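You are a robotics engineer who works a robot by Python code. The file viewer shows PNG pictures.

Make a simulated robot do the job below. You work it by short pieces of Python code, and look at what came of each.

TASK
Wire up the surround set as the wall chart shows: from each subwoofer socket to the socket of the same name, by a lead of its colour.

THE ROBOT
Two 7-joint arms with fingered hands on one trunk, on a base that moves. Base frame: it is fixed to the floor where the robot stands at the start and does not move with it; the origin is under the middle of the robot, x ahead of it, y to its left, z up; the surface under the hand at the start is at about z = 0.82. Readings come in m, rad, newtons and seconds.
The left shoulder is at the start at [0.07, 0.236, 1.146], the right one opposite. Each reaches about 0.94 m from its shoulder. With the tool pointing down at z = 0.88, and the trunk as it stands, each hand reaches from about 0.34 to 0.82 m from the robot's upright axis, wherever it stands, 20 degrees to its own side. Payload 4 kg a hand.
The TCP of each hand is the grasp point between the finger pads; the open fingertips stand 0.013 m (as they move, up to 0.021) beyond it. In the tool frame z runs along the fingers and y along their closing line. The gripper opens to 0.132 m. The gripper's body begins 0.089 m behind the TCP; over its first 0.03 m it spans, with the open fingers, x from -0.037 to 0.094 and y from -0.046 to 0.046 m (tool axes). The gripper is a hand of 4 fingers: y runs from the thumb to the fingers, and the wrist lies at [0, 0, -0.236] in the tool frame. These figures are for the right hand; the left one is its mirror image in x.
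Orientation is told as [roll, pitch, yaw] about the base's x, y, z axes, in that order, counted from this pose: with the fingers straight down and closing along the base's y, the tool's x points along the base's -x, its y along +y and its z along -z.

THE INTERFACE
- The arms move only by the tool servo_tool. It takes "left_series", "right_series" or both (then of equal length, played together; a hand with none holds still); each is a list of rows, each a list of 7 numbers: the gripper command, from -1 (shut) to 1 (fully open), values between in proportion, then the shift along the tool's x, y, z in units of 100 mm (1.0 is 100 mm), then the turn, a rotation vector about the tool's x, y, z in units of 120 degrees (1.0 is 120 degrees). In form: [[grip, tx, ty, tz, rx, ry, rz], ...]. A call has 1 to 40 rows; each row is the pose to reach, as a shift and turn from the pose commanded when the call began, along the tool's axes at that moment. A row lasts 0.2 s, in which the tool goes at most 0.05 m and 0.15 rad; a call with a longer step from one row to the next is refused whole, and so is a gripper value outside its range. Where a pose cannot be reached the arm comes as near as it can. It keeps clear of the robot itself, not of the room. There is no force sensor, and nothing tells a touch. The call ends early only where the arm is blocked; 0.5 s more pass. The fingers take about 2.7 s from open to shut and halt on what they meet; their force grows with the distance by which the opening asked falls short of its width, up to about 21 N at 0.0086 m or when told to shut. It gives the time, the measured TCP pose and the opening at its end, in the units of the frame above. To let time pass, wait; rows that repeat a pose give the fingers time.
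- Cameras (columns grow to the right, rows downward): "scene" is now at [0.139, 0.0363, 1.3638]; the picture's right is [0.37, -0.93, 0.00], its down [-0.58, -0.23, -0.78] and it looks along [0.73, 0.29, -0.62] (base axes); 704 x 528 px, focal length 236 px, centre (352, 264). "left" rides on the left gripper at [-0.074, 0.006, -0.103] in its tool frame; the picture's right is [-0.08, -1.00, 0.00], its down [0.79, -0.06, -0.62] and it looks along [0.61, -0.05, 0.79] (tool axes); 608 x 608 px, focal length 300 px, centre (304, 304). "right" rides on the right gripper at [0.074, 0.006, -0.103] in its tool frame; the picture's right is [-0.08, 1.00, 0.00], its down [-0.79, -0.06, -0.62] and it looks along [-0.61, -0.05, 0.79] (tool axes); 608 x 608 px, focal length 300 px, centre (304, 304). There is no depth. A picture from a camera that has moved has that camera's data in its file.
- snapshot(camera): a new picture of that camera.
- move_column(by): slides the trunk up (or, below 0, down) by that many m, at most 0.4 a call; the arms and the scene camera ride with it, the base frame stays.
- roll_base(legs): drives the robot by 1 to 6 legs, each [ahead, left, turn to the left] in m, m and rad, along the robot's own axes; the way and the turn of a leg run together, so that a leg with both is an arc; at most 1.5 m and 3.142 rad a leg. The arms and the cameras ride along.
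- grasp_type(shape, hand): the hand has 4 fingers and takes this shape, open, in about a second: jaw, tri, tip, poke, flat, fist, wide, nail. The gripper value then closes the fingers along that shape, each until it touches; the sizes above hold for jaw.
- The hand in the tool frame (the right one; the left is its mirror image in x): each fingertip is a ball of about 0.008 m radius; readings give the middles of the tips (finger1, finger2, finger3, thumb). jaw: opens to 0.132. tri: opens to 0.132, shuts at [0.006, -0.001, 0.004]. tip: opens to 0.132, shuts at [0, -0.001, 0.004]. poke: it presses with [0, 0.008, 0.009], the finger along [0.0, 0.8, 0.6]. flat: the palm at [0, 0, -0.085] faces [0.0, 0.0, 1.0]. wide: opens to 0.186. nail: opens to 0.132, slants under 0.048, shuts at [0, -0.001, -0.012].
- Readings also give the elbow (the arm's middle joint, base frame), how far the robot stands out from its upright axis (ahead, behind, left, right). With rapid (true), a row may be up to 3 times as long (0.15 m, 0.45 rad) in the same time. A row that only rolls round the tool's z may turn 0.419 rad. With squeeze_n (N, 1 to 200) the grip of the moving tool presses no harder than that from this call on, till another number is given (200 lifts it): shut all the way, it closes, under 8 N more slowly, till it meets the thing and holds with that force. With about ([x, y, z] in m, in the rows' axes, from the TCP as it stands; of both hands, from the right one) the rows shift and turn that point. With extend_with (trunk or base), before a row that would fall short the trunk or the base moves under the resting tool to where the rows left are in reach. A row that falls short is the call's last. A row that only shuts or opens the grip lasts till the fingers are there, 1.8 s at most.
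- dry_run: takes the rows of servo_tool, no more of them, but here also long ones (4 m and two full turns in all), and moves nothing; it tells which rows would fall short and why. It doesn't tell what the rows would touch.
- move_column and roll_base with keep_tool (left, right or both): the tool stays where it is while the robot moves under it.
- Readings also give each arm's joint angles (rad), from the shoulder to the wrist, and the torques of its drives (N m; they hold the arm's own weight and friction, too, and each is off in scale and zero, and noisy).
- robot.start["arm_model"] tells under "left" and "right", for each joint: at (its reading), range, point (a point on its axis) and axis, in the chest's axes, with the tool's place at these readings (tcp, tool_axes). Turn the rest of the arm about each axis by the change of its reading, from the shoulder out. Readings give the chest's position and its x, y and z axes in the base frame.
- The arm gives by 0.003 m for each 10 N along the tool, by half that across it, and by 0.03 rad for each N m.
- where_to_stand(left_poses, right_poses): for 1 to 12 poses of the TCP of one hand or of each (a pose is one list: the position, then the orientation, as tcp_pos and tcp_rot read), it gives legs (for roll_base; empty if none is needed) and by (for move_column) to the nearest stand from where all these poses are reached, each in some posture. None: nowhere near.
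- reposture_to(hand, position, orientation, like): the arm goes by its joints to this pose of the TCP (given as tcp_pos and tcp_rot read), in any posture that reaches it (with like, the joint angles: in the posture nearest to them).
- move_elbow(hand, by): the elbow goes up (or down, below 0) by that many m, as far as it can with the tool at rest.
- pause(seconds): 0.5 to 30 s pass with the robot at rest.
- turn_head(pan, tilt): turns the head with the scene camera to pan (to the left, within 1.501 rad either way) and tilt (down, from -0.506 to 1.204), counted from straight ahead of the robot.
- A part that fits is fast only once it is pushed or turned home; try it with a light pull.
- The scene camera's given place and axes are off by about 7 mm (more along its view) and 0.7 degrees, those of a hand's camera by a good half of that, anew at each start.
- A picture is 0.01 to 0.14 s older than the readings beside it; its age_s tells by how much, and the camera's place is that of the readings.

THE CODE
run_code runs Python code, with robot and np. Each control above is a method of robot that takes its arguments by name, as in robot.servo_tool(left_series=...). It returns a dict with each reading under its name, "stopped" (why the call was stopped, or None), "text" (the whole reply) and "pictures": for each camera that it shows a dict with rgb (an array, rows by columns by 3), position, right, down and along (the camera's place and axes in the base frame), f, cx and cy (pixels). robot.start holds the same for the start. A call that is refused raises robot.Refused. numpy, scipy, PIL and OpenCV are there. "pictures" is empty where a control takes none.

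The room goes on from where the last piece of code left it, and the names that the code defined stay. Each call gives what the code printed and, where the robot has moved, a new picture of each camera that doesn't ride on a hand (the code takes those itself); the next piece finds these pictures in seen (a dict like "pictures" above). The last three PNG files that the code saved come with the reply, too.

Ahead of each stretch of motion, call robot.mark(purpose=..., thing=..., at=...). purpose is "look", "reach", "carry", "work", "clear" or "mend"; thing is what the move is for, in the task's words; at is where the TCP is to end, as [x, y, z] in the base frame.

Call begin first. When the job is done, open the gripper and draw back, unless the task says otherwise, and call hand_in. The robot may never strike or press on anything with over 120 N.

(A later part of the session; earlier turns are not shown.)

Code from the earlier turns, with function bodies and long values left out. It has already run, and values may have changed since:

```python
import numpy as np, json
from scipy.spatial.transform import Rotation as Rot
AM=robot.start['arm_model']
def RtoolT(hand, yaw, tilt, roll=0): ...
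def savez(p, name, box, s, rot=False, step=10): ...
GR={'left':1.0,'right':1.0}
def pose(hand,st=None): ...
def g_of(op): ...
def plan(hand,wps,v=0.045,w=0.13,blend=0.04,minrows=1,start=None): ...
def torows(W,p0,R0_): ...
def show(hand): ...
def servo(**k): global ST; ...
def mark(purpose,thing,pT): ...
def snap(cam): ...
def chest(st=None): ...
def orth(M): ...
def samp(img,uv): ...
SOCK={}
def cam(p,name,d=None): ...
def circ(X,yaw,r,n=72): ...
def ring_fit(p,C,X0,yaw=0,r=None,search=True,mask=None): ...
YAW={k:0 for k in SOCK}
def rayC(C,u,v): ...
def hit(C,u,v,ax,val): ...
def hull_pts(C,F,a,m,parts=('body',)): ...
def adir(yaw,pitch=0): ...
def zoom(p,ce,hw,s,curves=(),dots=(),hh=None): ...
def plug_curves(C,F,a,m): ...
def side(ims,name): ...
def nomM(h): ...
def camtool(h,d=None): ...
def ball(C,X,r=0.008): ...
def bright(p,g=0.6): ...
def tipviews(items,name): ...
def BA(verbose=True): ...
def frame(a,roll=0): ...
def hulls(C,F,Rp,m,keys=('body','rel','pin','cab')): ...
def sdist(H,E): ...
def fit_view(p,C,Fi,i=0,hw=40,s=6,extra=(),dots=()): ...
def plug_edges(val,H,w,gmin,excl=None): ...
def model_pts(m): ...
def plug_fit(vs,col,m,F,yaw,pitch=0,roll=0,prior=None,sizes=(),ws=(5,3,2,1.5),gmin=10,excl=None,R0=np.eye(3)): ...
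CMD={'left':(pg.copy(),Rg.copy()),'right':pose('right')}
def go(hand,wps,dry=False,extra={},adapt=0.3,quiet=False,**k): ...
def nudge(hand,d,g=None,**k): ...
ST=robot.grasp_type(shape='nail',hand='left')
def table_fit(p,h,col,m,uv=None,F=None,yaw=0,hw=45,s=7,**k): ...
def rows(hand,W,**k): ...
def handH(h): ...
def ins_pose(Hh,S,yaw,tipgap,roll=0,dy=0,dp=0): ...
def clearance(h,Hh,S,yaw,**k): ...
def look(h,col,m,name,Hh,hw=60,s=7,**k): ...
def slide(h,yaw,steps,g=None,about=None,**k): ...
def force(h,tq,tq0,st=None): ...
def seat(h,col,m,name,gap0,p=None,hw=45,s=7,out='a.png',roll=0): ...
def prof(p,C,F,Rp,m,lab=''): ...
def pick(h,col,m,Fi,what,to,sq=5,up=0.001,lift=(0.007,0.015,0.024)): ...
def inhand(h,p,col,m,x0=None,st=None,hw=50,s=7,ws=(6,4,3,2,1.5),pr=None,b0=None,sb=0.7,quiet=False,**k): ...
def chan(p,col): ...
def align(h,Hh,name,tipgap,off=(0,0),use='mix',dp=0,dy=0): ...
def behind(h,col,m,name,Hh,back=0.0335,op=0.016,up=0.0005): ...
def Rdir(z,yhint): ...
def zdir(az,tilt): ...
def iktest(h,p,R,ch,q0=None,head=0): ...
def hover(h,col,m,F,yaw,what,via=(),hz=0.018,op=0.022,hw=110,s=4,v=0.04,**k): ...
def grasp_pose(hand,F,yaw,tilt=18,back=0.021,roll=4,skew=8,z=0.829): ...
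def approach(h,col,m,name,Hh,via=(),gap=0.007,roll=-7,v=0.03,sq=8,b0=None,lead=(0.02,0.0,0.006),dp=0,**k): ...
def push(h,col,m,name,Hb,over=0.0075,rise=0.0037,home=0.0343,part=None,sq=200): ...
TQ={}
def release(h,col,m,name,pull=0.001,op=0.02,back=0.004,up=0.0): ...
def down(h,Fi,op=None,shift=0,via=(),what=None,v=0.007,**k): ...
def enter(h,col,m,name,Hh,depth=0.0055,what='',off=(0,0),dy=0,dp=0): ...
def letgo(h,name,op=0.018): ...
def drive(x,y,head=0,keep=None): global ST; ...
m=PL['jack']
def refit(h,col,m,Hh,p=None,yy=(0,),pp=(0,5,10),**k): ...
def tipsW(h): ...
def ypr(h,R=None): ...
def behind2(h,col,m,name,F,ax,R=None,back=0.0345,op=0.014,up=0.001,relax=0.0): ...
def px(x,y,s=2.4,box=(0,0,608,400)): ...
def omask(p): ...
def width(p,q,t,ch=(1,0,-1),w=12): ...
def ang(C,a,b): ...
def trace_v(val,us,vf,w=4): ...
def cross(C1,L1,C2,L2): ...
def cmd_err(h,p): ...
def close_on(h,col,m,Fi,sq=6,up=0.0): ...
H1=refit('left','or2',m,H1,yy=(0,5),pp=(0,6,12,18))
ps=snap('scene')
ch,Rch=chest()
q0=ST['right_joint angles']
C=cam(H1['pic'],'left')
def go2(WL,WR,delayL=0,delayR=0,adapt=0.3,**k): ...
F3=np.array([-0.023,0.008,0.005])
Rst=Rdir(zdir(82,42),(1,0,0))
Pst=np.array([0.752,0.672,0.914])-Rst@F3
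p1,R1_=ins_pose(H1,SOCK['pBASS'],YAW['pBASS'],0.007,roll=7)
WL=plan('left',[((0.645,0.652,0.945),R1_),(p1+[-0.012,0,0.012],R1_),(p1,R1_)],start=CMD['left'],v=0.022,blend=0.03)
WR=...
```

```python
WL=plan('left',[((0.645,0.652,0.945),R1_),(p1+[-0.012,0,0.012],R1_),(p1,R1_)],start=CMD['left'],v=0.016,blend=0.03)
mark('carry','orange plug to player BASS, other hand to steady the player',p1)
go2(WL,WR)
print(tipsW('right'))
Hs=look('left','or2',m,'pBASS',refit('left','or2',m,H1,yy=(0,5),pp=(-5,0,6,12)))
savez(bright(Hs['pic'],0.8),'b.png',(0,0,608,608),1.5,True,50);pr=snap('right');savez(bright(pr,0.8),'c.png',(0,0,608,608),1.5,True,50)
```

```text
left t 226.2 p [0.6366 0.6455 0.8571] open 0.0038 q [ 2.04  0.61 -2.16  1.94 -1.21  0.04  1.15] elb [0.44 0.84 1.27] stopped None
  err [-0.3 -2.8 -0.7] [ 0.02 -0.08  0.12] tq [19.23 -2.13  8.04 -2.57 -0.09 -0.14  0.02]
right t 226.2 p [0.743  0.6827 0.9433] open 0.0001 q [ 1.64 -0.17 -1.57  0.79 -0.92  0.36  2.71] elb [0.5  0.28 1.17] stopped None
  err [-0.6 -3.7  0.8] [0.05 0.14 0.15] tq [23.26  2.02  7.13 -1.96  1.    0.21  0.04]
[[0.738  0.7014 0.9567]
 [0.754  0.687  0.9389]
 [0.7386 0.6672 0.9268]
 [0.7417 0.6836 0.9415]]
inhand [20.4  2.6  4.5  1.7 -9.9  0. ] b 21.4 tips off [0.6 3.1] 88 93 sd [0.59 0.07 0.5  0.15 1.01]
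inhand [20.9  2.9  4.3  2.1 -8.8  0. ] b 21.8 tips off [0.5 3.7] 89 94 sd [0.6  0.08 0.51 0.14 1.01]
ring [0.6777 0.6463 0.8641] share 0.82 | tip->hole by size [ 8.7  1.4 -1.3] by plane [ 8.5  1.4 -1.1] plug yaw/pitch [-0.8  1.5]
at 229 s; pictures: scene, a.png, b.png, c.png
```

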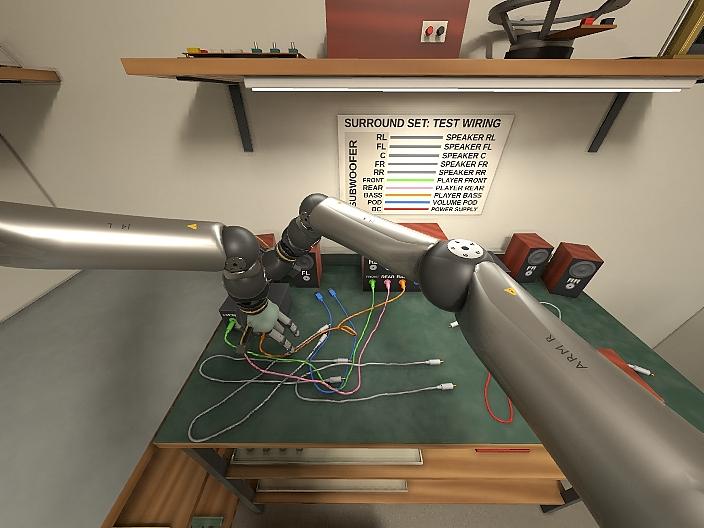

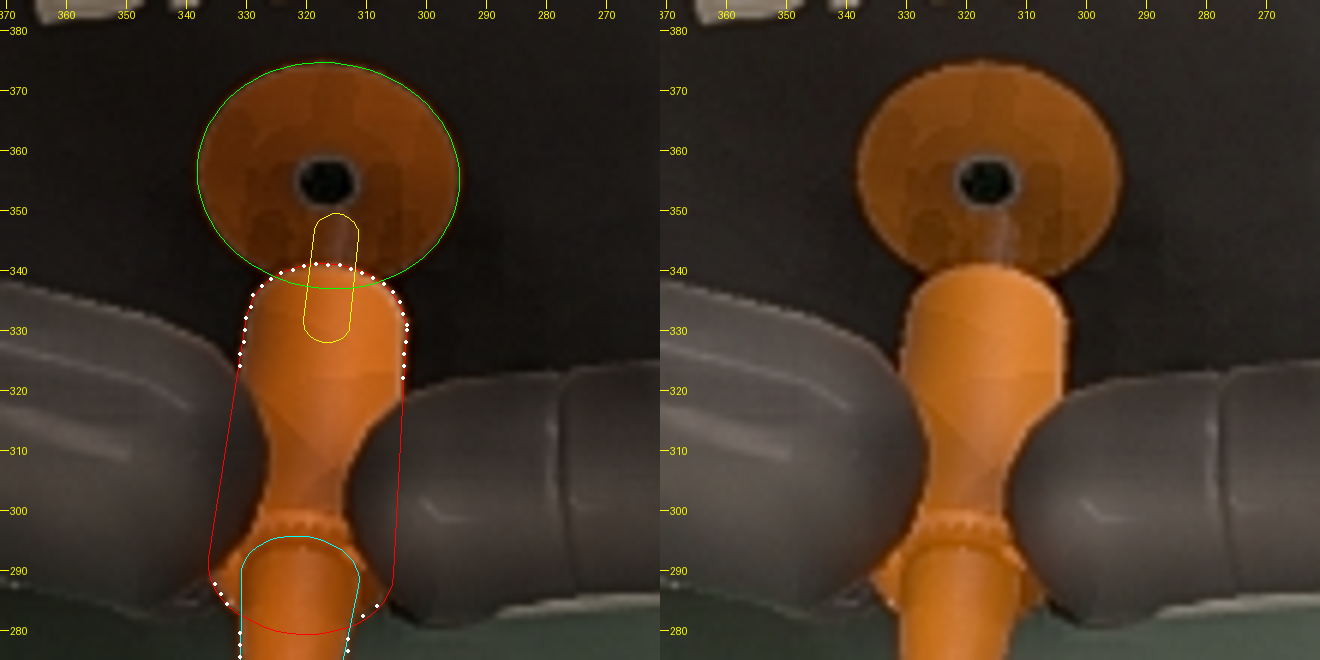

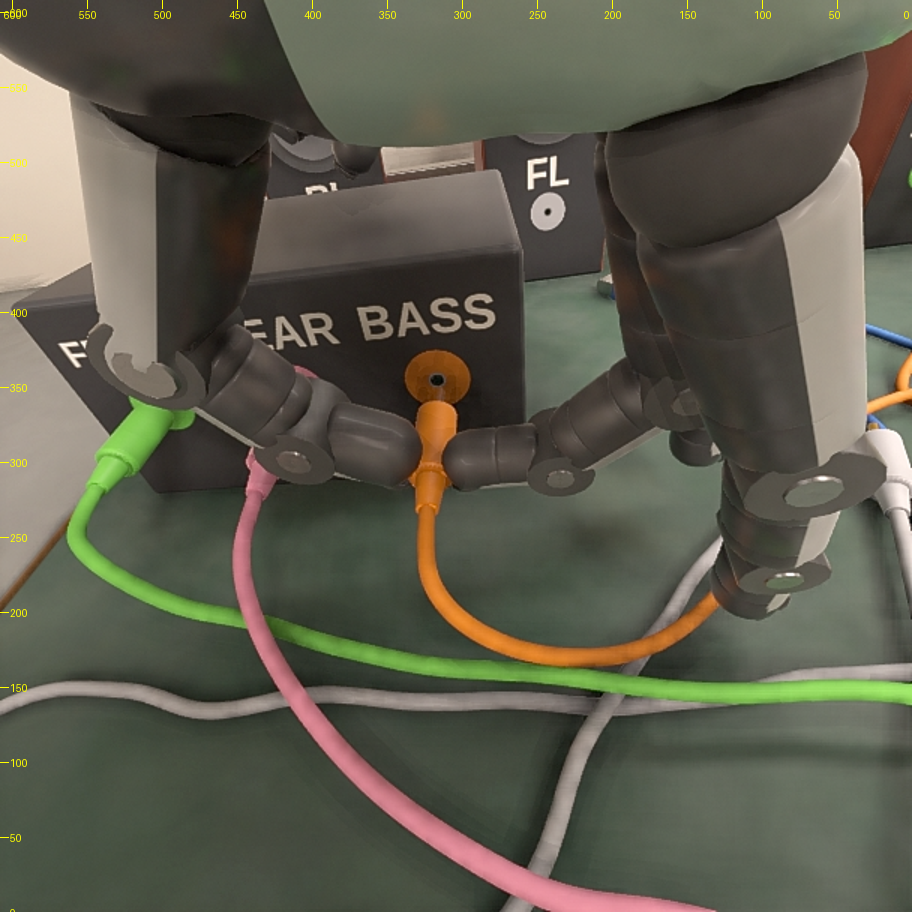

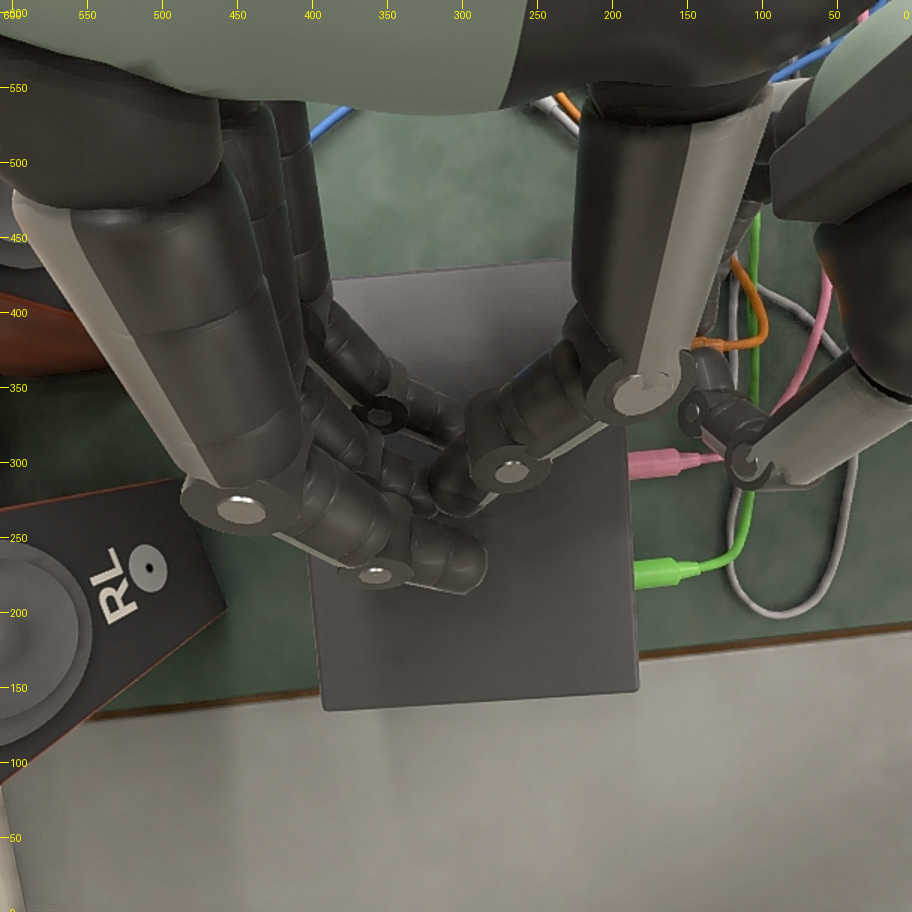

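```python
P_RL=pr
tqR=np.array(ST['right_joint torques']);p0,R0=CMD['right']
mark('work','hold the player steady',p0+[0,0,-0.02])
rows('right',[(p0+[0,0,-z],R0,-1) for z in (0.005,0.010,0.014,0.018,0.022)])
print(force('right',ST['right_joint torques'],tqR));print(tipsW('right'));print(ST['right_fingertips'])
```

```text
t 231.0 err [ 2.6 -1.  10.8] [ 0.55 -0.67 -0.07] open 0.0001 [ 0.0003  0.0104  0.0071  0.     -0.0019  0.0023] tq [13.17  0.1  -0.13 -0.83 -2.96 -0.03  0.13]
[ -3.5  -1.3 -17.1]
[[0.744  0.703  0.944 ]
 [0.7571 0.6886 0.9273]
 [0.7447 0.6683 0.9149]
 [0.7443 0.6859 0.9297]]
[[0.0223, -0.0022, 0.0032], [0.0003, 0.0104, 0.0071], [-0.023, -0.0016, 0.0014], [0.0, -0.0019, 0.0023]]
at 231 s; pictures: scene
```

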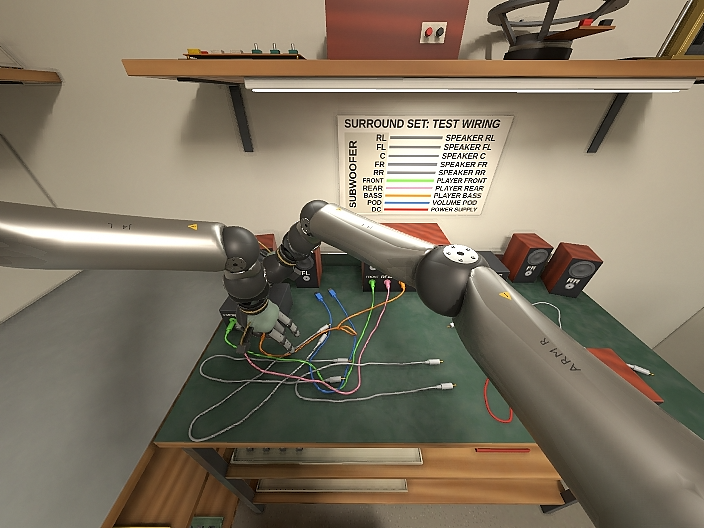

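```python
Hs=look('left','or2',m,'pBASS',Hs)
tq=np.array(ST['left_joint torques']);TQ['left']=tq
He=enter('left','or2',m,'pBASS',Hs,depth=0.0065,what='orange plug into player BASS')
```

```text
inhand [21.   3.   4.1  2.1 -8.4  0. ] b 22.0 tips off [0.4 4. ] 86 94 sd [0.59 0.08 0.5  0.15 1.05]
ring [0.6763 0.6463 0.8648] share 0.82 | tip->hole by size [ 9.2  1.5 -1.8] by plane [10.3  1.7 -2.5] plug yaw/pitch [-0.9  2. ]
t 235.0 err [-2.4 -2.6 -0. ] [ 0.3  -0.21 -0.21] open 0.0037 [ 0.0001  0.0091 -0.0102 -0.0002 -0.0143 -0.0123] tq [20.69 -2.39  8.46 -4.11  0.29 -0.72 -0.05]
  force [ 2.9 -0.1  1. ]
inhand [20.   3.2  4.6  2.7 -9.7  0.1] b 21.0 tips off [0.4 3.2] 87 96 sd [0.62 0.08 0.53 0.15 1.04]
ring [0.6775 0.647  0.8658] share 0.75 | tip->hole by size [-5.   0.  -0.4] by plane [-5.   0.  -0.4] plug yaw/pitch [ 0.4 -1.2]
at 236 s; pictures: scene, a.png
```

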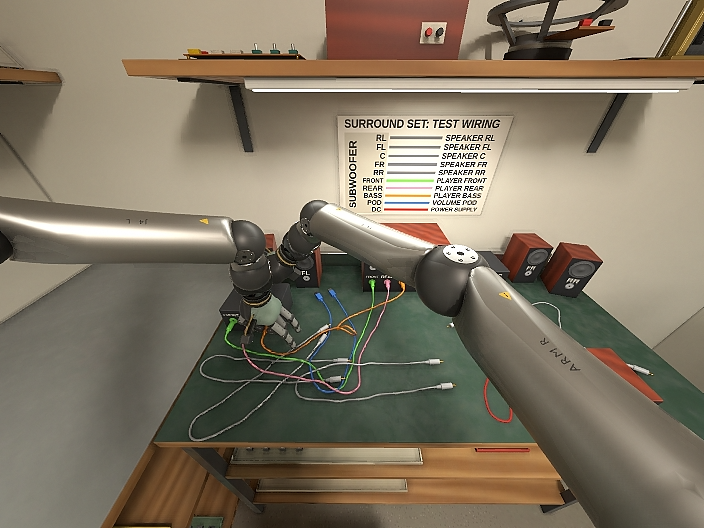

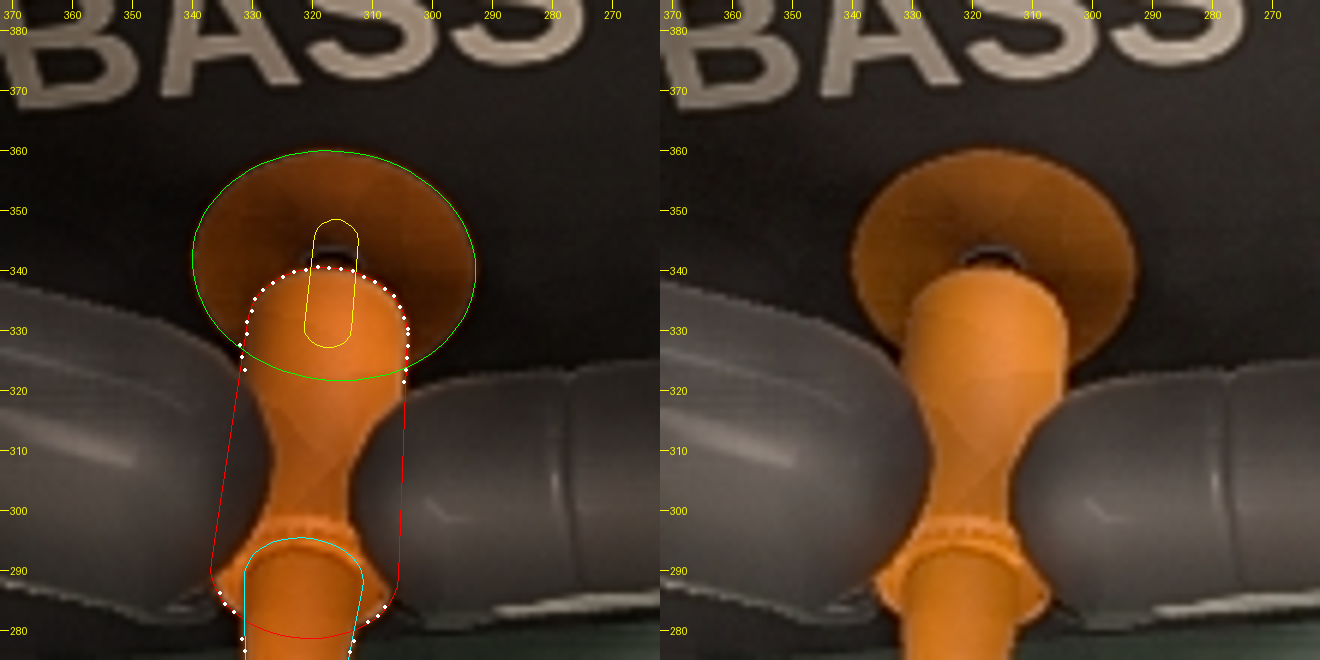

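```python
def drive_home(h,col,m,name,He,over=0.005,sq=14,rise=0.0005):
    a=adir(YAW[name]);gap=(He['X']-He['Fw'])@a;d=(gap+over)*1000;n=int(np.ceil(d/2.6))
    slide(h,YAW[name],[(d*(i+1)/n,0,rise*1000*(i+1)/n) for i in range(n)],squeeze_n=sq);print('  force',force(h,ST[h+'_joint torques'],TQ[h]))
    return seat(h,col,m,name,0.001,out='b.png')
Sp=drive_home('left','or2',m,'pBASS',He)
```

```text
t 239.5 err [-5.4 -1.3  1.5] [ 0.26 -0.03 -0.34] open 0.0038 [ 0.0002  0.0088 -0.0107  0.0003 -0.0131 -0.0118] tq [22.95 -2.05  9.59 -6.26  1.26 -2.31  0.05]
  force [10.2 -0.3  0.9]
gap 0.3 mm yaw/pitch [-1.4 -0.5] 54 81 ring moved [ 1.  -1.1 -0.1] share 0.46 tips [-18.4   0.2   3.5]
at 240 s; pictures: scene, b.png
```

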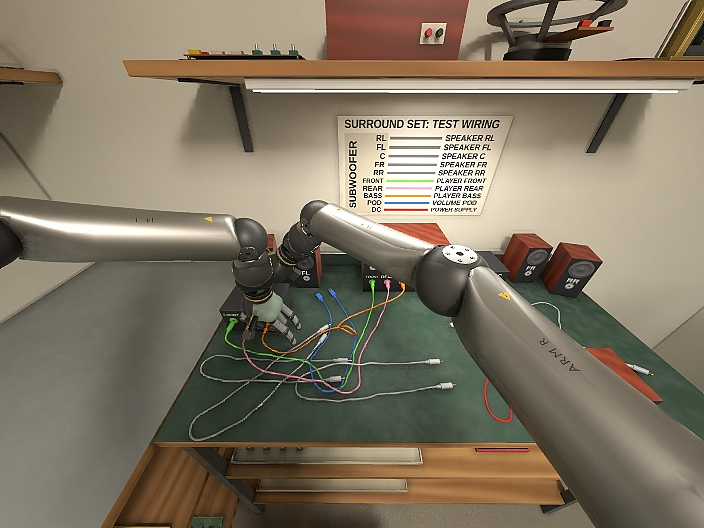

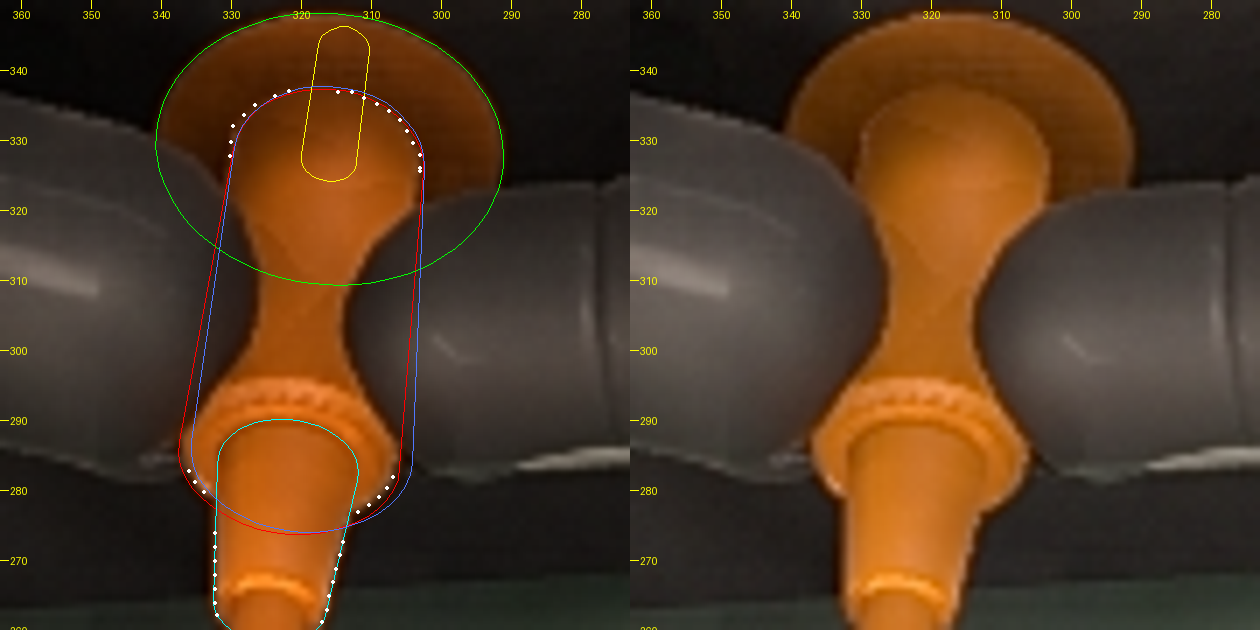

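```python
slide('left',YAW['pBASS'],[(1.2,0,0),(2.5,0,0)],squeeze_n=20);print('  force',force('left',ST['left_joint torques'],TQ['left']))
Sp2=seat('left','or2',m,'pBASS',0.0,out='b.png')
```

```text
t 242.5 err [-7.6 -1.1  1.3] [ 0.38  0.07 -0.32] open 0.0035 [ 0.0002  0.0088 -0.0107  0.0003 -0.0131 -0.0118] tq [23.32 -2.26  9.72 -7.92  2.08 -3.3   0.  ]
  force [15.6 -0.6 -1.6]
gap 0.2 mm yaw/pitch [-1.3 -0.2] 52 79 ring moved [ 1.2 -1.  -0.2] share 0.46 tips [-18.1   0.3   3.3]
at 243 s; pictures: scene, b.png
```

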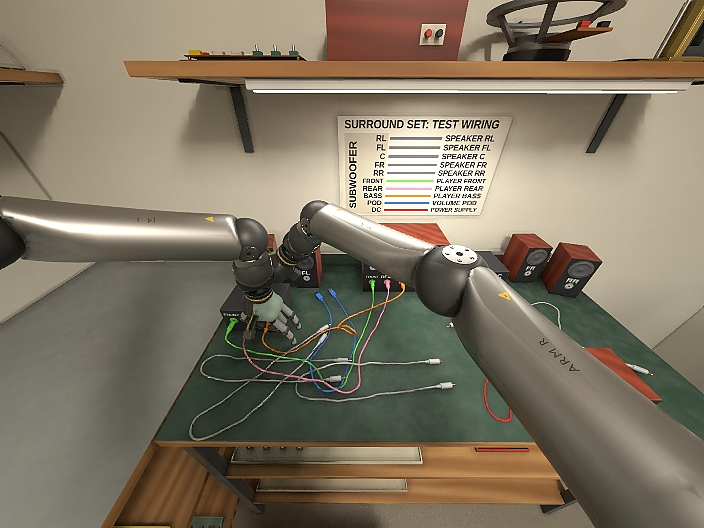

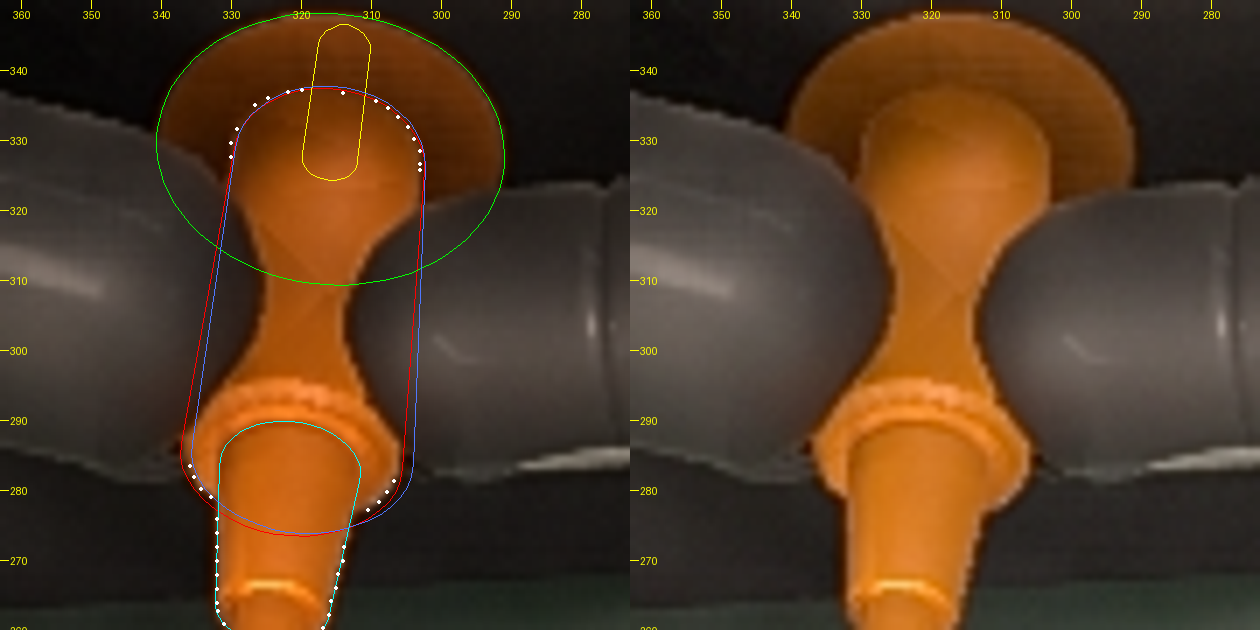

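```python
Sr=release('left','or2',m,'pBASS',op=0.015,back=0.017,up=0.002,pull=0.0015)
savez(bright(Sr['pic'],0.7),'a.png',(200,220,560,460),3.5,True,20)
```

```text
t 245.5 err [ 0.8 -1.9  1.4] [ 0.1  -0.47 -0.24] open 0.0029 [ 0.0002  0.0088 -0.0107  0.0003 -0.0131 -0.0118] tq [19.56 -2.12  8.22 -1.41  0.53  0.39 -0.1 ]
  pull force [-1.3 -2.5 -0.4]
t 247.4 err [-0.4 -2.3  1. ] [ 0.3  -0.15 -0.21] open 0.0148 [-0.0003  0.0159 -0.0104 -0.0001 -0.0176 -0.0122] tq [19.14 -2.68  8.13 -2.89 -0.15 -0.05  0.01]
gap 0.1 mm yaw/pitch [0.4 0.3] 117 119 ring moved [-0.1  0.  -0.5] share 0.74 tips [-38.1  -2.6   5.5]
at 248 s; pictures: scene, b.png, a.png
```

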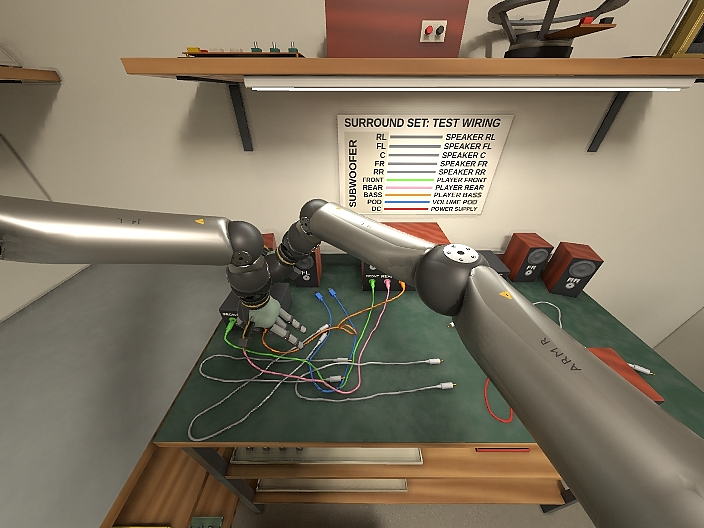

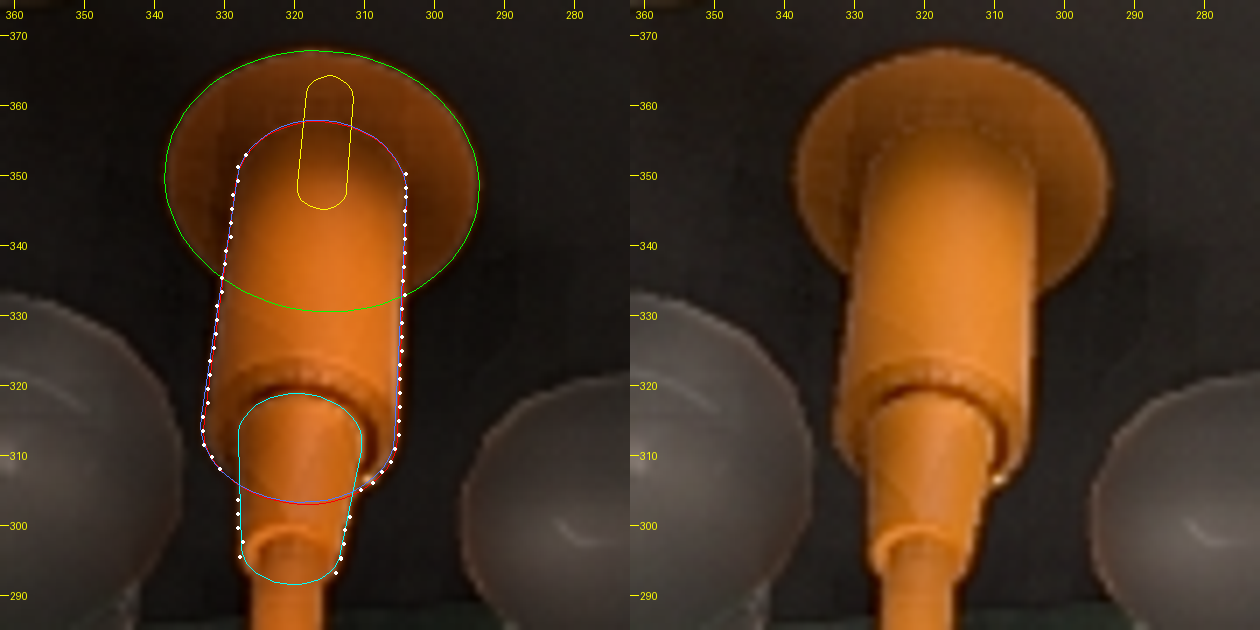

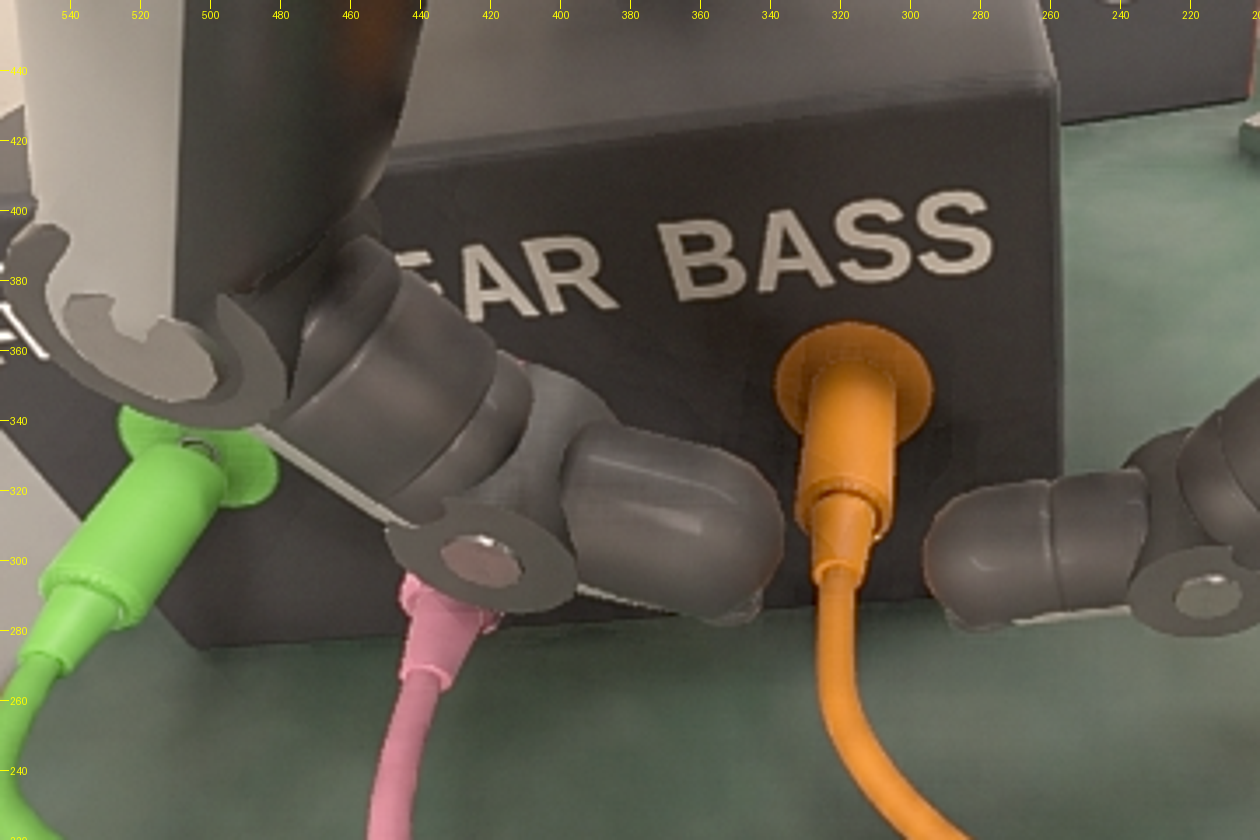

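```python
Sr_body=Sr
def asHb(S_,h):
    ax=S_['R'][:,0];mid=S_['tips'].mean(0);return dict(X=S_['Xu'],Fw=S_['F'],mid=mid,tail=S_['F']+ax*((mid-S_['F'])@ax))
mark('work','press orange plug home in player BASS',CMD['left'][0]+[0.008,0,-0.002])
Sp=push('left','or2',m,'pBASS',asHb(Sr,'left'),over=0.009)
```

```text
t 250.5 err [-9.  -1.8 -0.1] [ 0.33  0.08 -0.5 ] open 0.0 [-0.0009  0.0075 -0.0117  0.     -0.0095 -0.0132] tq [25.57 -1.06 10.59 -9.92  1.56 -4.21 -0.01]
  force [18.5  1.5  1.5]
gap -0.5 mm yaw/pitch [-2.4 -0.3] 38 68 ring moved [ 4.2 -1.8  0. ] share 0.74 tips [-37.1   0.5   4.2]
at 251 s; pictures: scene, b.png
```

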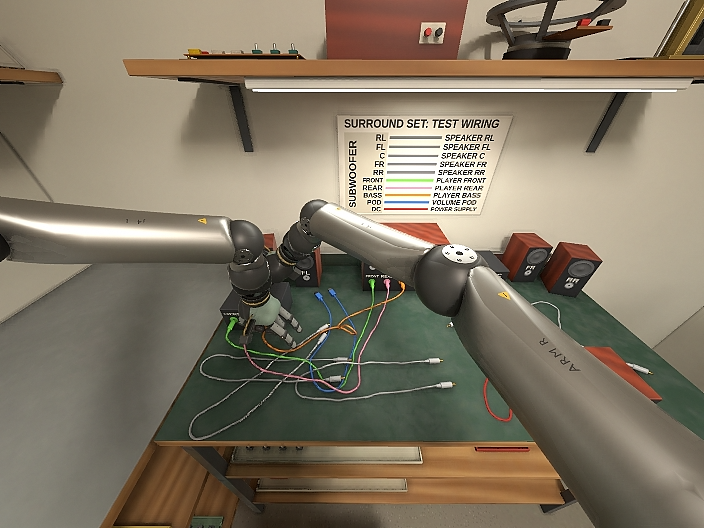

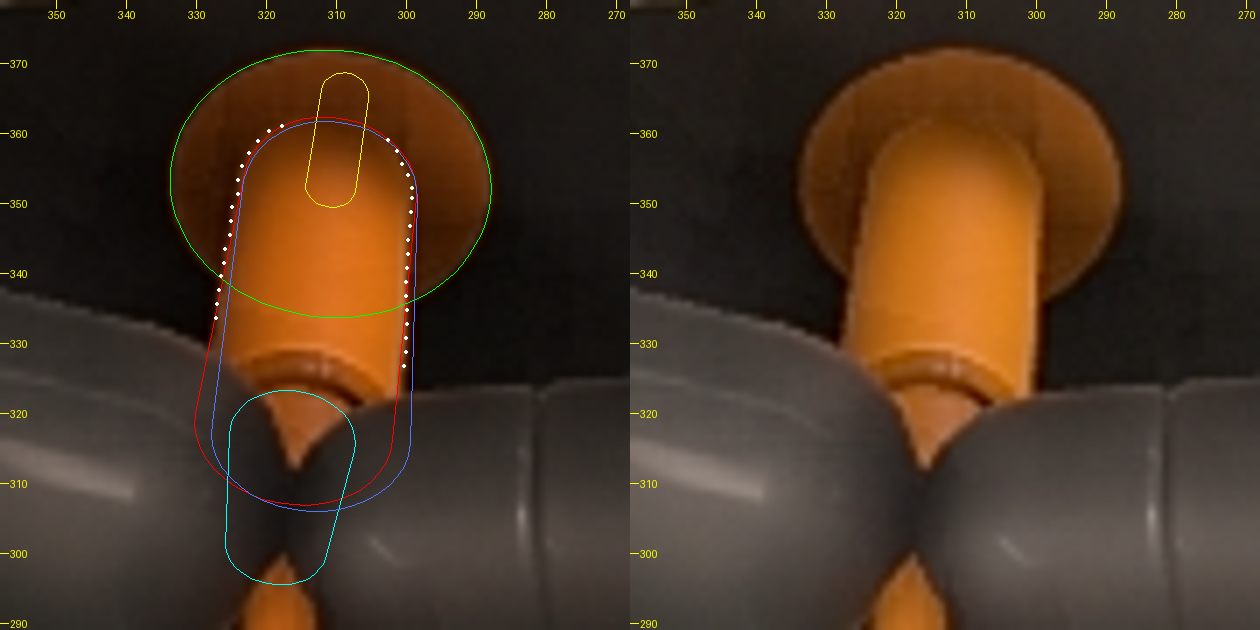

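```python
def unload(h,name,op=0.015,back=0.003,up=0.0,purpose='clear'):
    a=adir(YAW[name]);p,R=CMD[h];e=pose(h)[0]-p;d=max(0,-e@a);mark(purpose,'plug in '+name,p-a*(d+back)+[0,0,0.02])
    return [(p-a*d*0.6,R,-1),(p-a*d-[0,0,0.001],R,-1),(p-a*d-[0,0,0.001],R,g_of(op)),(p-a*(d+back)+[0,0,up],R,g_of(op))]
rows('left',unload('left','pBASS',up=0.002))
Sr=seat('left','or2',m,'pBASS',0.0,out='b.png')
pr=snap('right');Cr=cam(pr,'right');print([hit(Cr,*q,2,0.906).round(4) for q in [(394,135),(183,148)]],[hit(cam(P_RL,'right'),*q,2,0.906).round(4) for q in [(394,135),(183,148)]])
savez(bright(pr,0.8),'a.png',(100,100,450,450),3,True,20)
```

```text
t 252.8 err [-1.2 -2.5  1.7] [-0.07  0.06 -0.04] open 0.0154 [-0.0007  0.0155 -0.0113 -0.0005 -0.0181 -0.0118] tq [19.09 -2.62  8.08 -3.03 -0.07 -0.15  0.01]
gap -0.3 mm yaw/pitch [-0.7 -0.2] 106 123 ring moved [ 3.2 -2.1  0.4] share 0.74 tips [-40.5   2.4   5.7]
[array([0.7999, 0.7623, 0.906 ]), array([0.6919, 0.7666, 0.906 ])] [array([0.8025, 0.7671, 0.906 ]), array([0.6854, 0.7725, 0.906 ])]
at 254 s; pictures: scene, b.png, a.png
```

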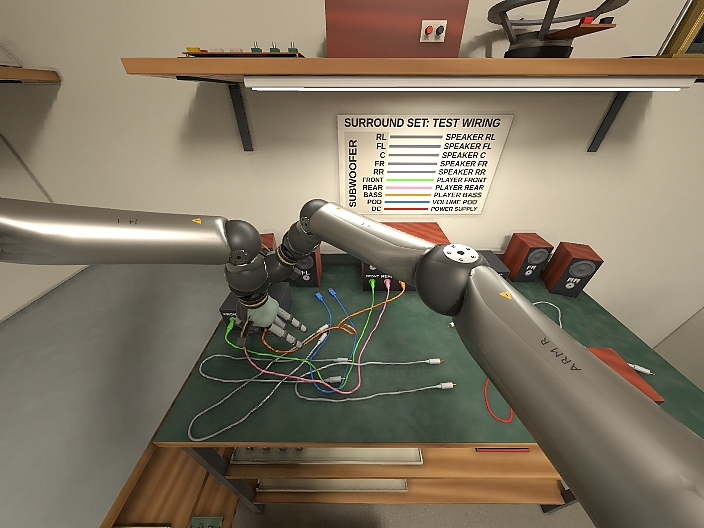

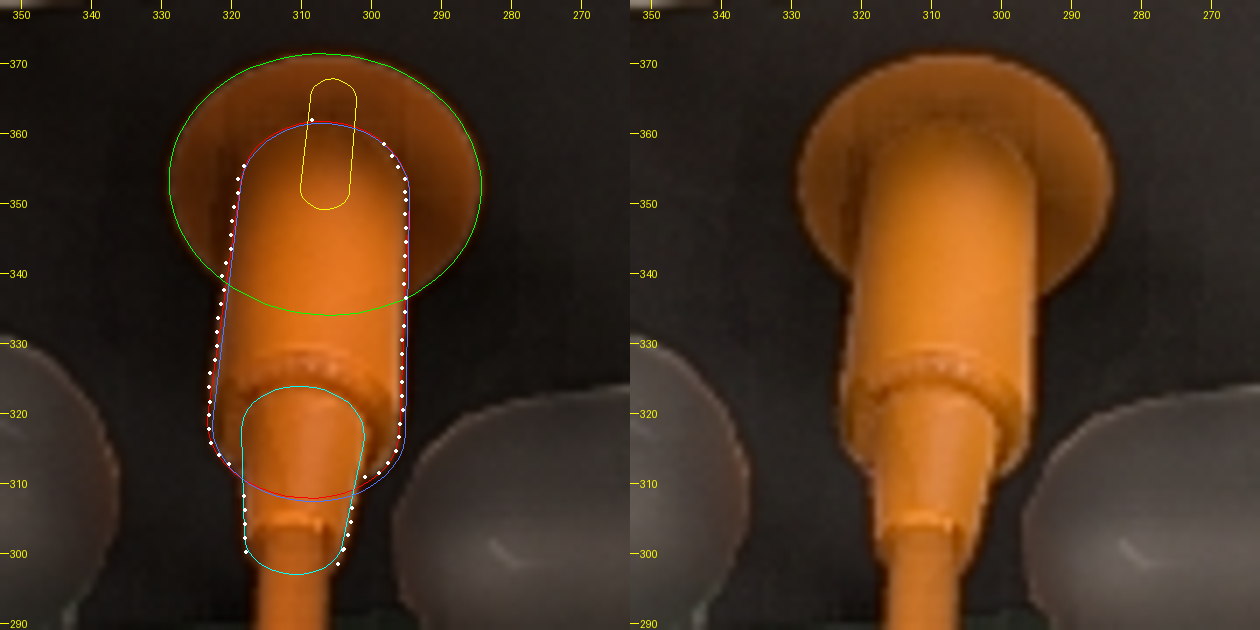

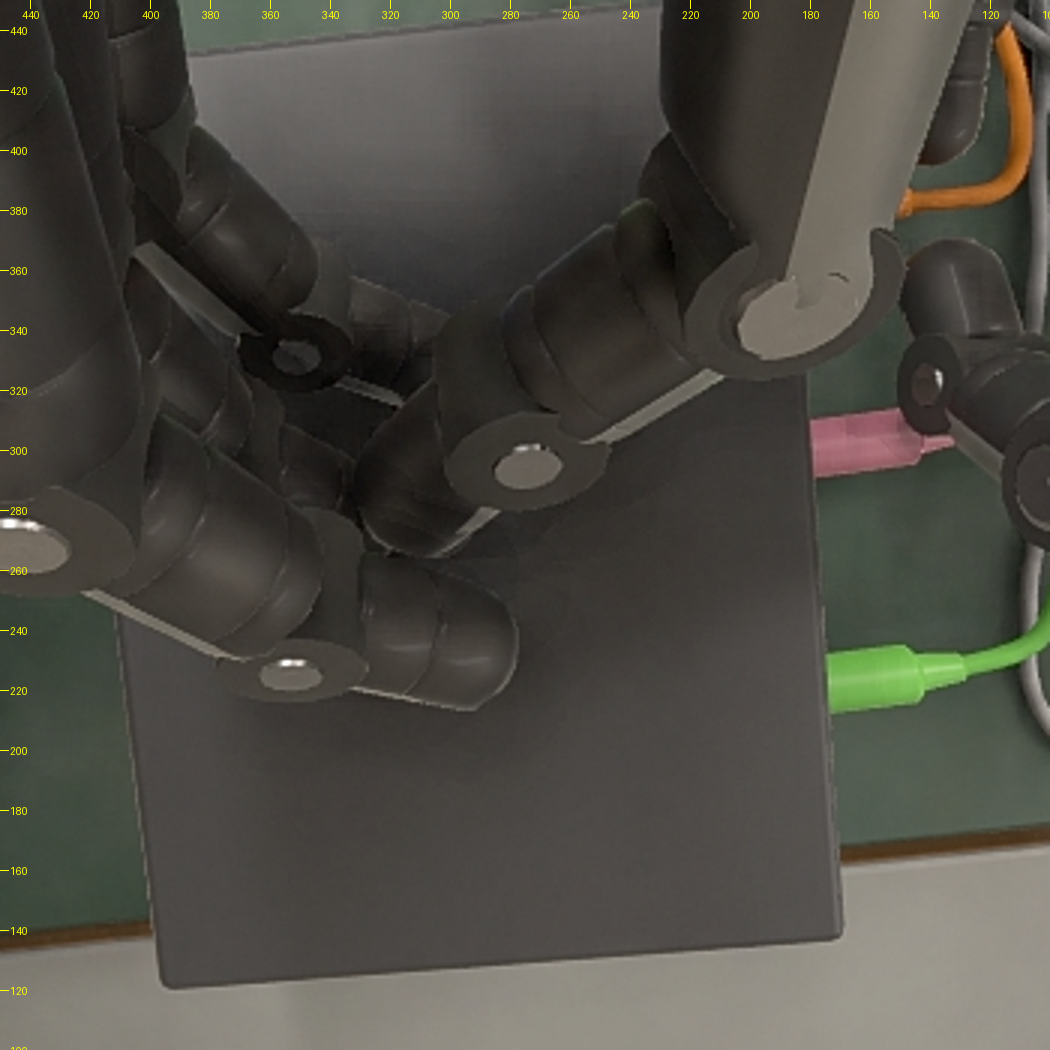

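```python
A,B=[hit(Cr,*q,2,0.906) for q in [(396,121),(169,138)]];yp=np.degrees(np.arctan2(*(A-B)[[1,0]]));print(A,B,yp)
def set_player(X,name,yw):
    l=frame(adir(yw))[:,1];k={'pBASS':0,'pREAR':1,'pFRONT':2}
    for n_ in k: SOCK[n_]=np.r_[(X+l*0.05*(k[n_]-k[name]))[:2],0.865];YAW[n_]=yw
set_player(Sr['X'],'pBASS',-3.5);print(SOCK['pREAR'])
a=adir(YAW['pREAR']);pin=np.array([0,-0.001,-0.0117]);R1=RtoolT('left',YAW['pREAR'],14,-3)
q=SOCK['pREAR']-a*0.045+[0,0,0.006]-R1@pin;p0=CMD['left'][0]
WL=plan('left',[(p0+[-0.004,0.002,0.020],None),(q+[0,-0.002,0.018],R1),(q,R1)],start=CMD['left'],v=0.014,blend=0.012)
pR,RR=CMD['right'];Rs2=Rdir(zdir(80,46),(1,0,0));f3=np.array([-0.023,-0.0016,0.0014]);q2=np.array([0.742,0.718,0.9145])-Rs2@f3
WR=plan('right',[(pR+[0,0,0.020],None),(q2+[0,0,0.008],Rs2),(q2+[0,0,-0.012],Rs2)],start=CMD['right'],v=0.012,blend=0.006)
go2(WL,WR,dry=True)
mark('reach','pink plug in player REAR, other hand steadies the player',q)
go2(WL,WR,adapt=0);print(force('right',ST['right_joint torques'],tqR),tipsW('right')[2])
Sk=seat('left','pink',m,'pREAR',0.010,out='b.png');savez(bright(Sk['pic'],0.7),'a.png',(60,200,560,460),2.6,True,20)
```

```text
[0.8021 0.7697 0.906 ] [0.6855 0.7726 0.906 ] -1.4193555840776504
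[0.6837 0.6951 0.865 ]
9 every row is in reach
left fingertips at the last pose, as now bent (base frame): [[0.433, 0.734, 0.871], [0.437, 0.824, 0.872], [0.477, 0.743, 0.882], [0.43, 0.856, 0.871]]
right fingertips at the last pose, as now bent (base frame): [[0.52, 0.918, 0.936], [0.536, 0.909, 0.917], [0.527, 0.886, 0.904], [0.526, 0.902, 0.92]]
left t 258.4 p [0.6416 0.695  0.8593] open 0.0153 q [ 2.07  0.9  -2.18  1.97 -1.08  0.02  0.98] elb [0.38 0.91 1.24] stopped None
  err [ 0.1 -1.1 -0.4] [-0.    0.    0.02] tq [17.26 -4.86  9.02 -2.36  0.41 -0.06  0.04]
right t 258.4 p [0.7474 0.7333 0.9328] open 0.0001 q [ 1.59 -0.3  -1.57  0.61 -0.82  0.35  2.67] elb [0.48 0.32 1.15] stopped None
  err [ 4.   0.3 12.8] [ 0.28 -0.67 -0.14] tq [ 8.87 -0.89 -1.45  0.29 -3.74 -0.19  0.13]
[ -2.8   3.2 -24.2] [0.7458 0.7187 0.9155]
gap 10.7 mm yaw/pitch [3.6 1.2] 131 141 ring moved [-3.4 -0.1 -0.4] share 0.74 tips [-44.1  -1.4   5.6]
at 259 s; pictures: scene, b.png, a.png
```

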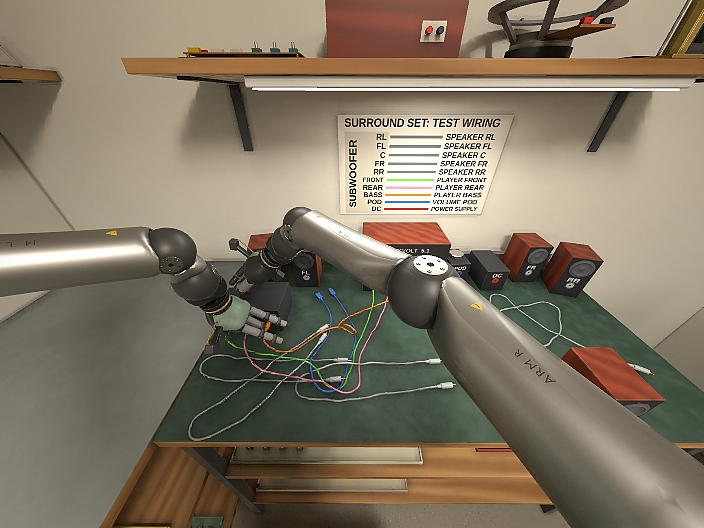

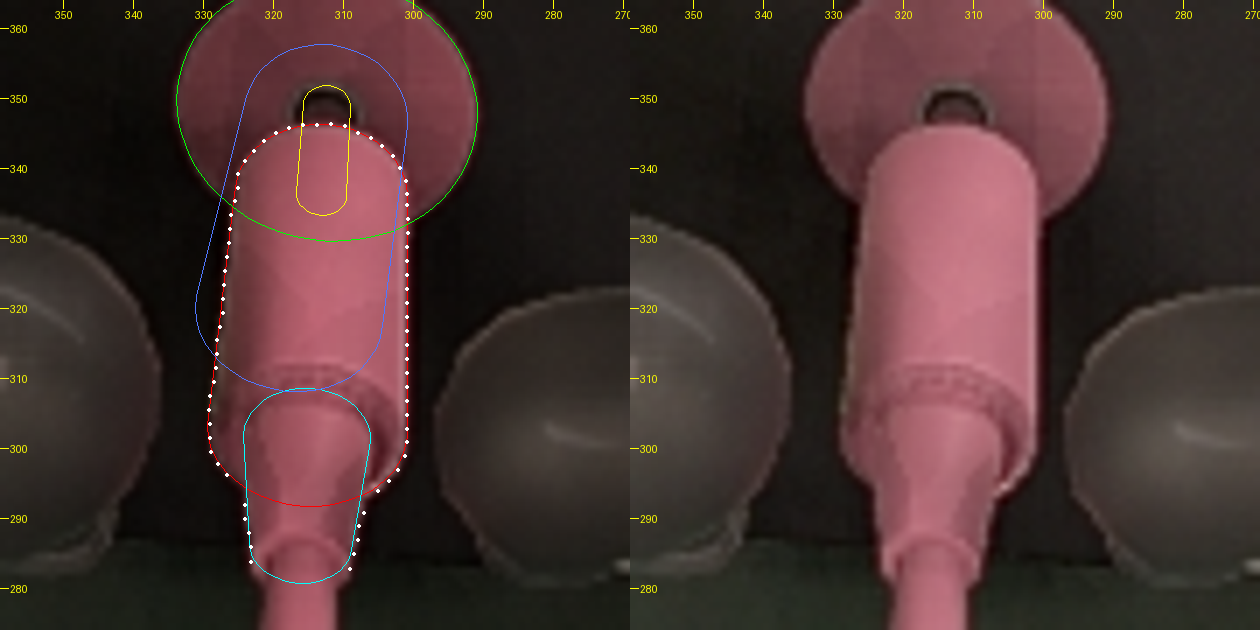

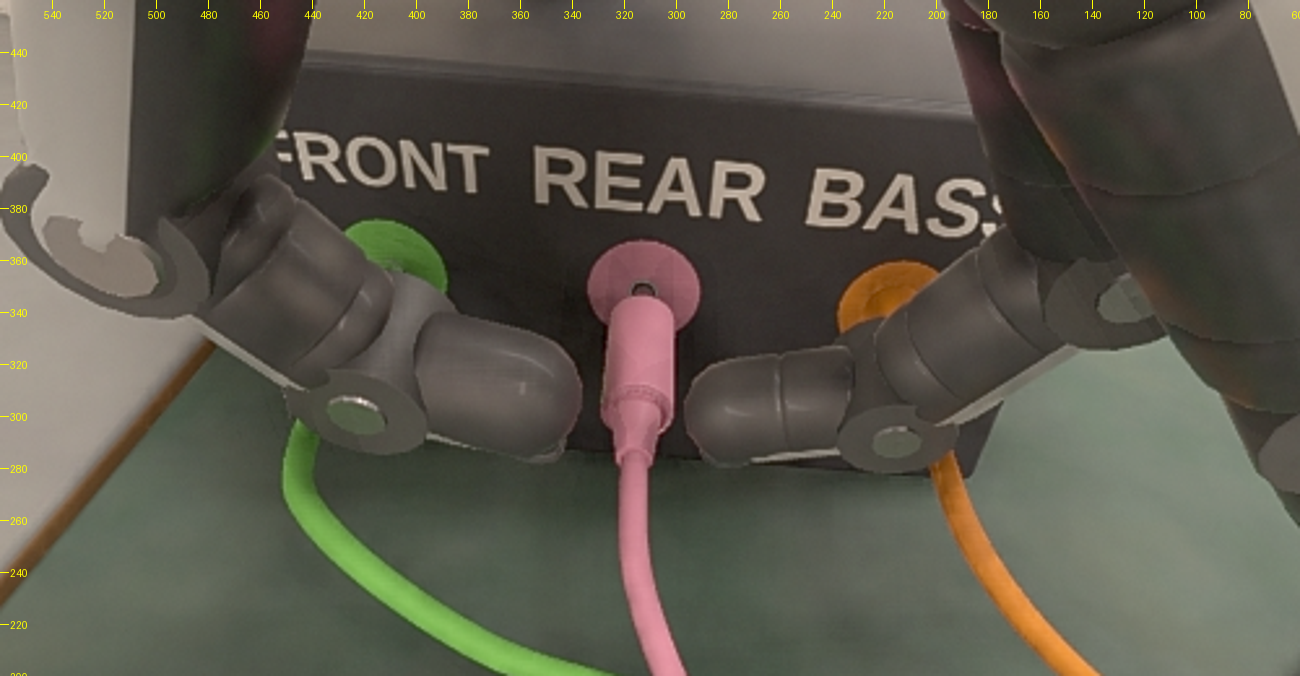

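```python
set_player(Sk['X'],'pREAR',-1.5)
Sk=seat('left','pink',m,'pREAR',0.010,p=Sk['pic'],out='b.png')
def push(h,col,m,name,Hb,over=0.0075,rise=0.0032,home=0.0343,part=None,sq=200,cz=0.0025):
    """close on the tail behind the body, bring it onto the socket's axis, press home"""
    a=adir(YAW[name]);Sx=frame(a);p,R=CMD[h];gap=(Hb['X']-Hb['Fw'])@a
    mid=Sx.T@(Hb['mid']-Hb['X']);tail=Sx.T@(Hb['tail']-Hb['X']);tq=np.array(ST[h+'_joint torques']);TQ[h]=tq
    c=np.array([min(mid[0],-(gap+home-0.0003)),0.5*tail[1],tail[2]+cz]);pos=lambda q:p+Sx@(np.array(q)-mid)
    W=[(pos(c),R,GR[h])] if np.linalg.norm(c-mid)>0.001 else []
    W+=[(pos(c),R,-1),(pos([c[0]+0.0005,0,(c[2]+rise)/2]),R,-1),(pos([c[0]+0.002,0,rise-0.0003]),R,-1)]
    xe=-home+over if part is None else c[0]+part;n=max(2,int(np.ceil((xe-c[0]-0.002)/0.0028)))
    W+=[(pos([c[0]+0.002+(xe-c[0]-0.002)*(i+1)/n,0,rise]),R,-1) for i in range(n)]
    rows(h,W,squeeze_n=sq);print('  force',force(h,ST[h+'_joint torques'],tq))
    return seat(h,col,m,name,0.002,out='b.png')
mark('work','press pink plug home in player REAR',CMD['left'][0]+[0.016,0,-0.002])
Sp=push('left','pink',m,'pREAR',asHb(Sk,'left'),over=0.007)
```

```text
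gap 10.7 mm yaw/pitch [1.6 1.2] 130 141 ring moved [-0.1  0.  -0.3] share 0.72 tips [-44.1   0.1   5.6]
t 261.9 err [-6.9 -0.5 -1.9] [0.24 0.5  0.13] open 0.0 [ 0.0001  0.0073 -0.0109  0.     -0.0101 -0.0127] tq [22.81 -4.75 13.05 -7.02  3.46 -3.04  0.02]
  force [16.  -1.5  0.6]
gap 0.5 mm yaw/pitch [-1.3  0.1] 51 55 ring moved [ 1.5  1.3 -0.6] share 0.67 tips [-31.6   1.3   1.2]
at 262 s; pictures: scene, b.png
```

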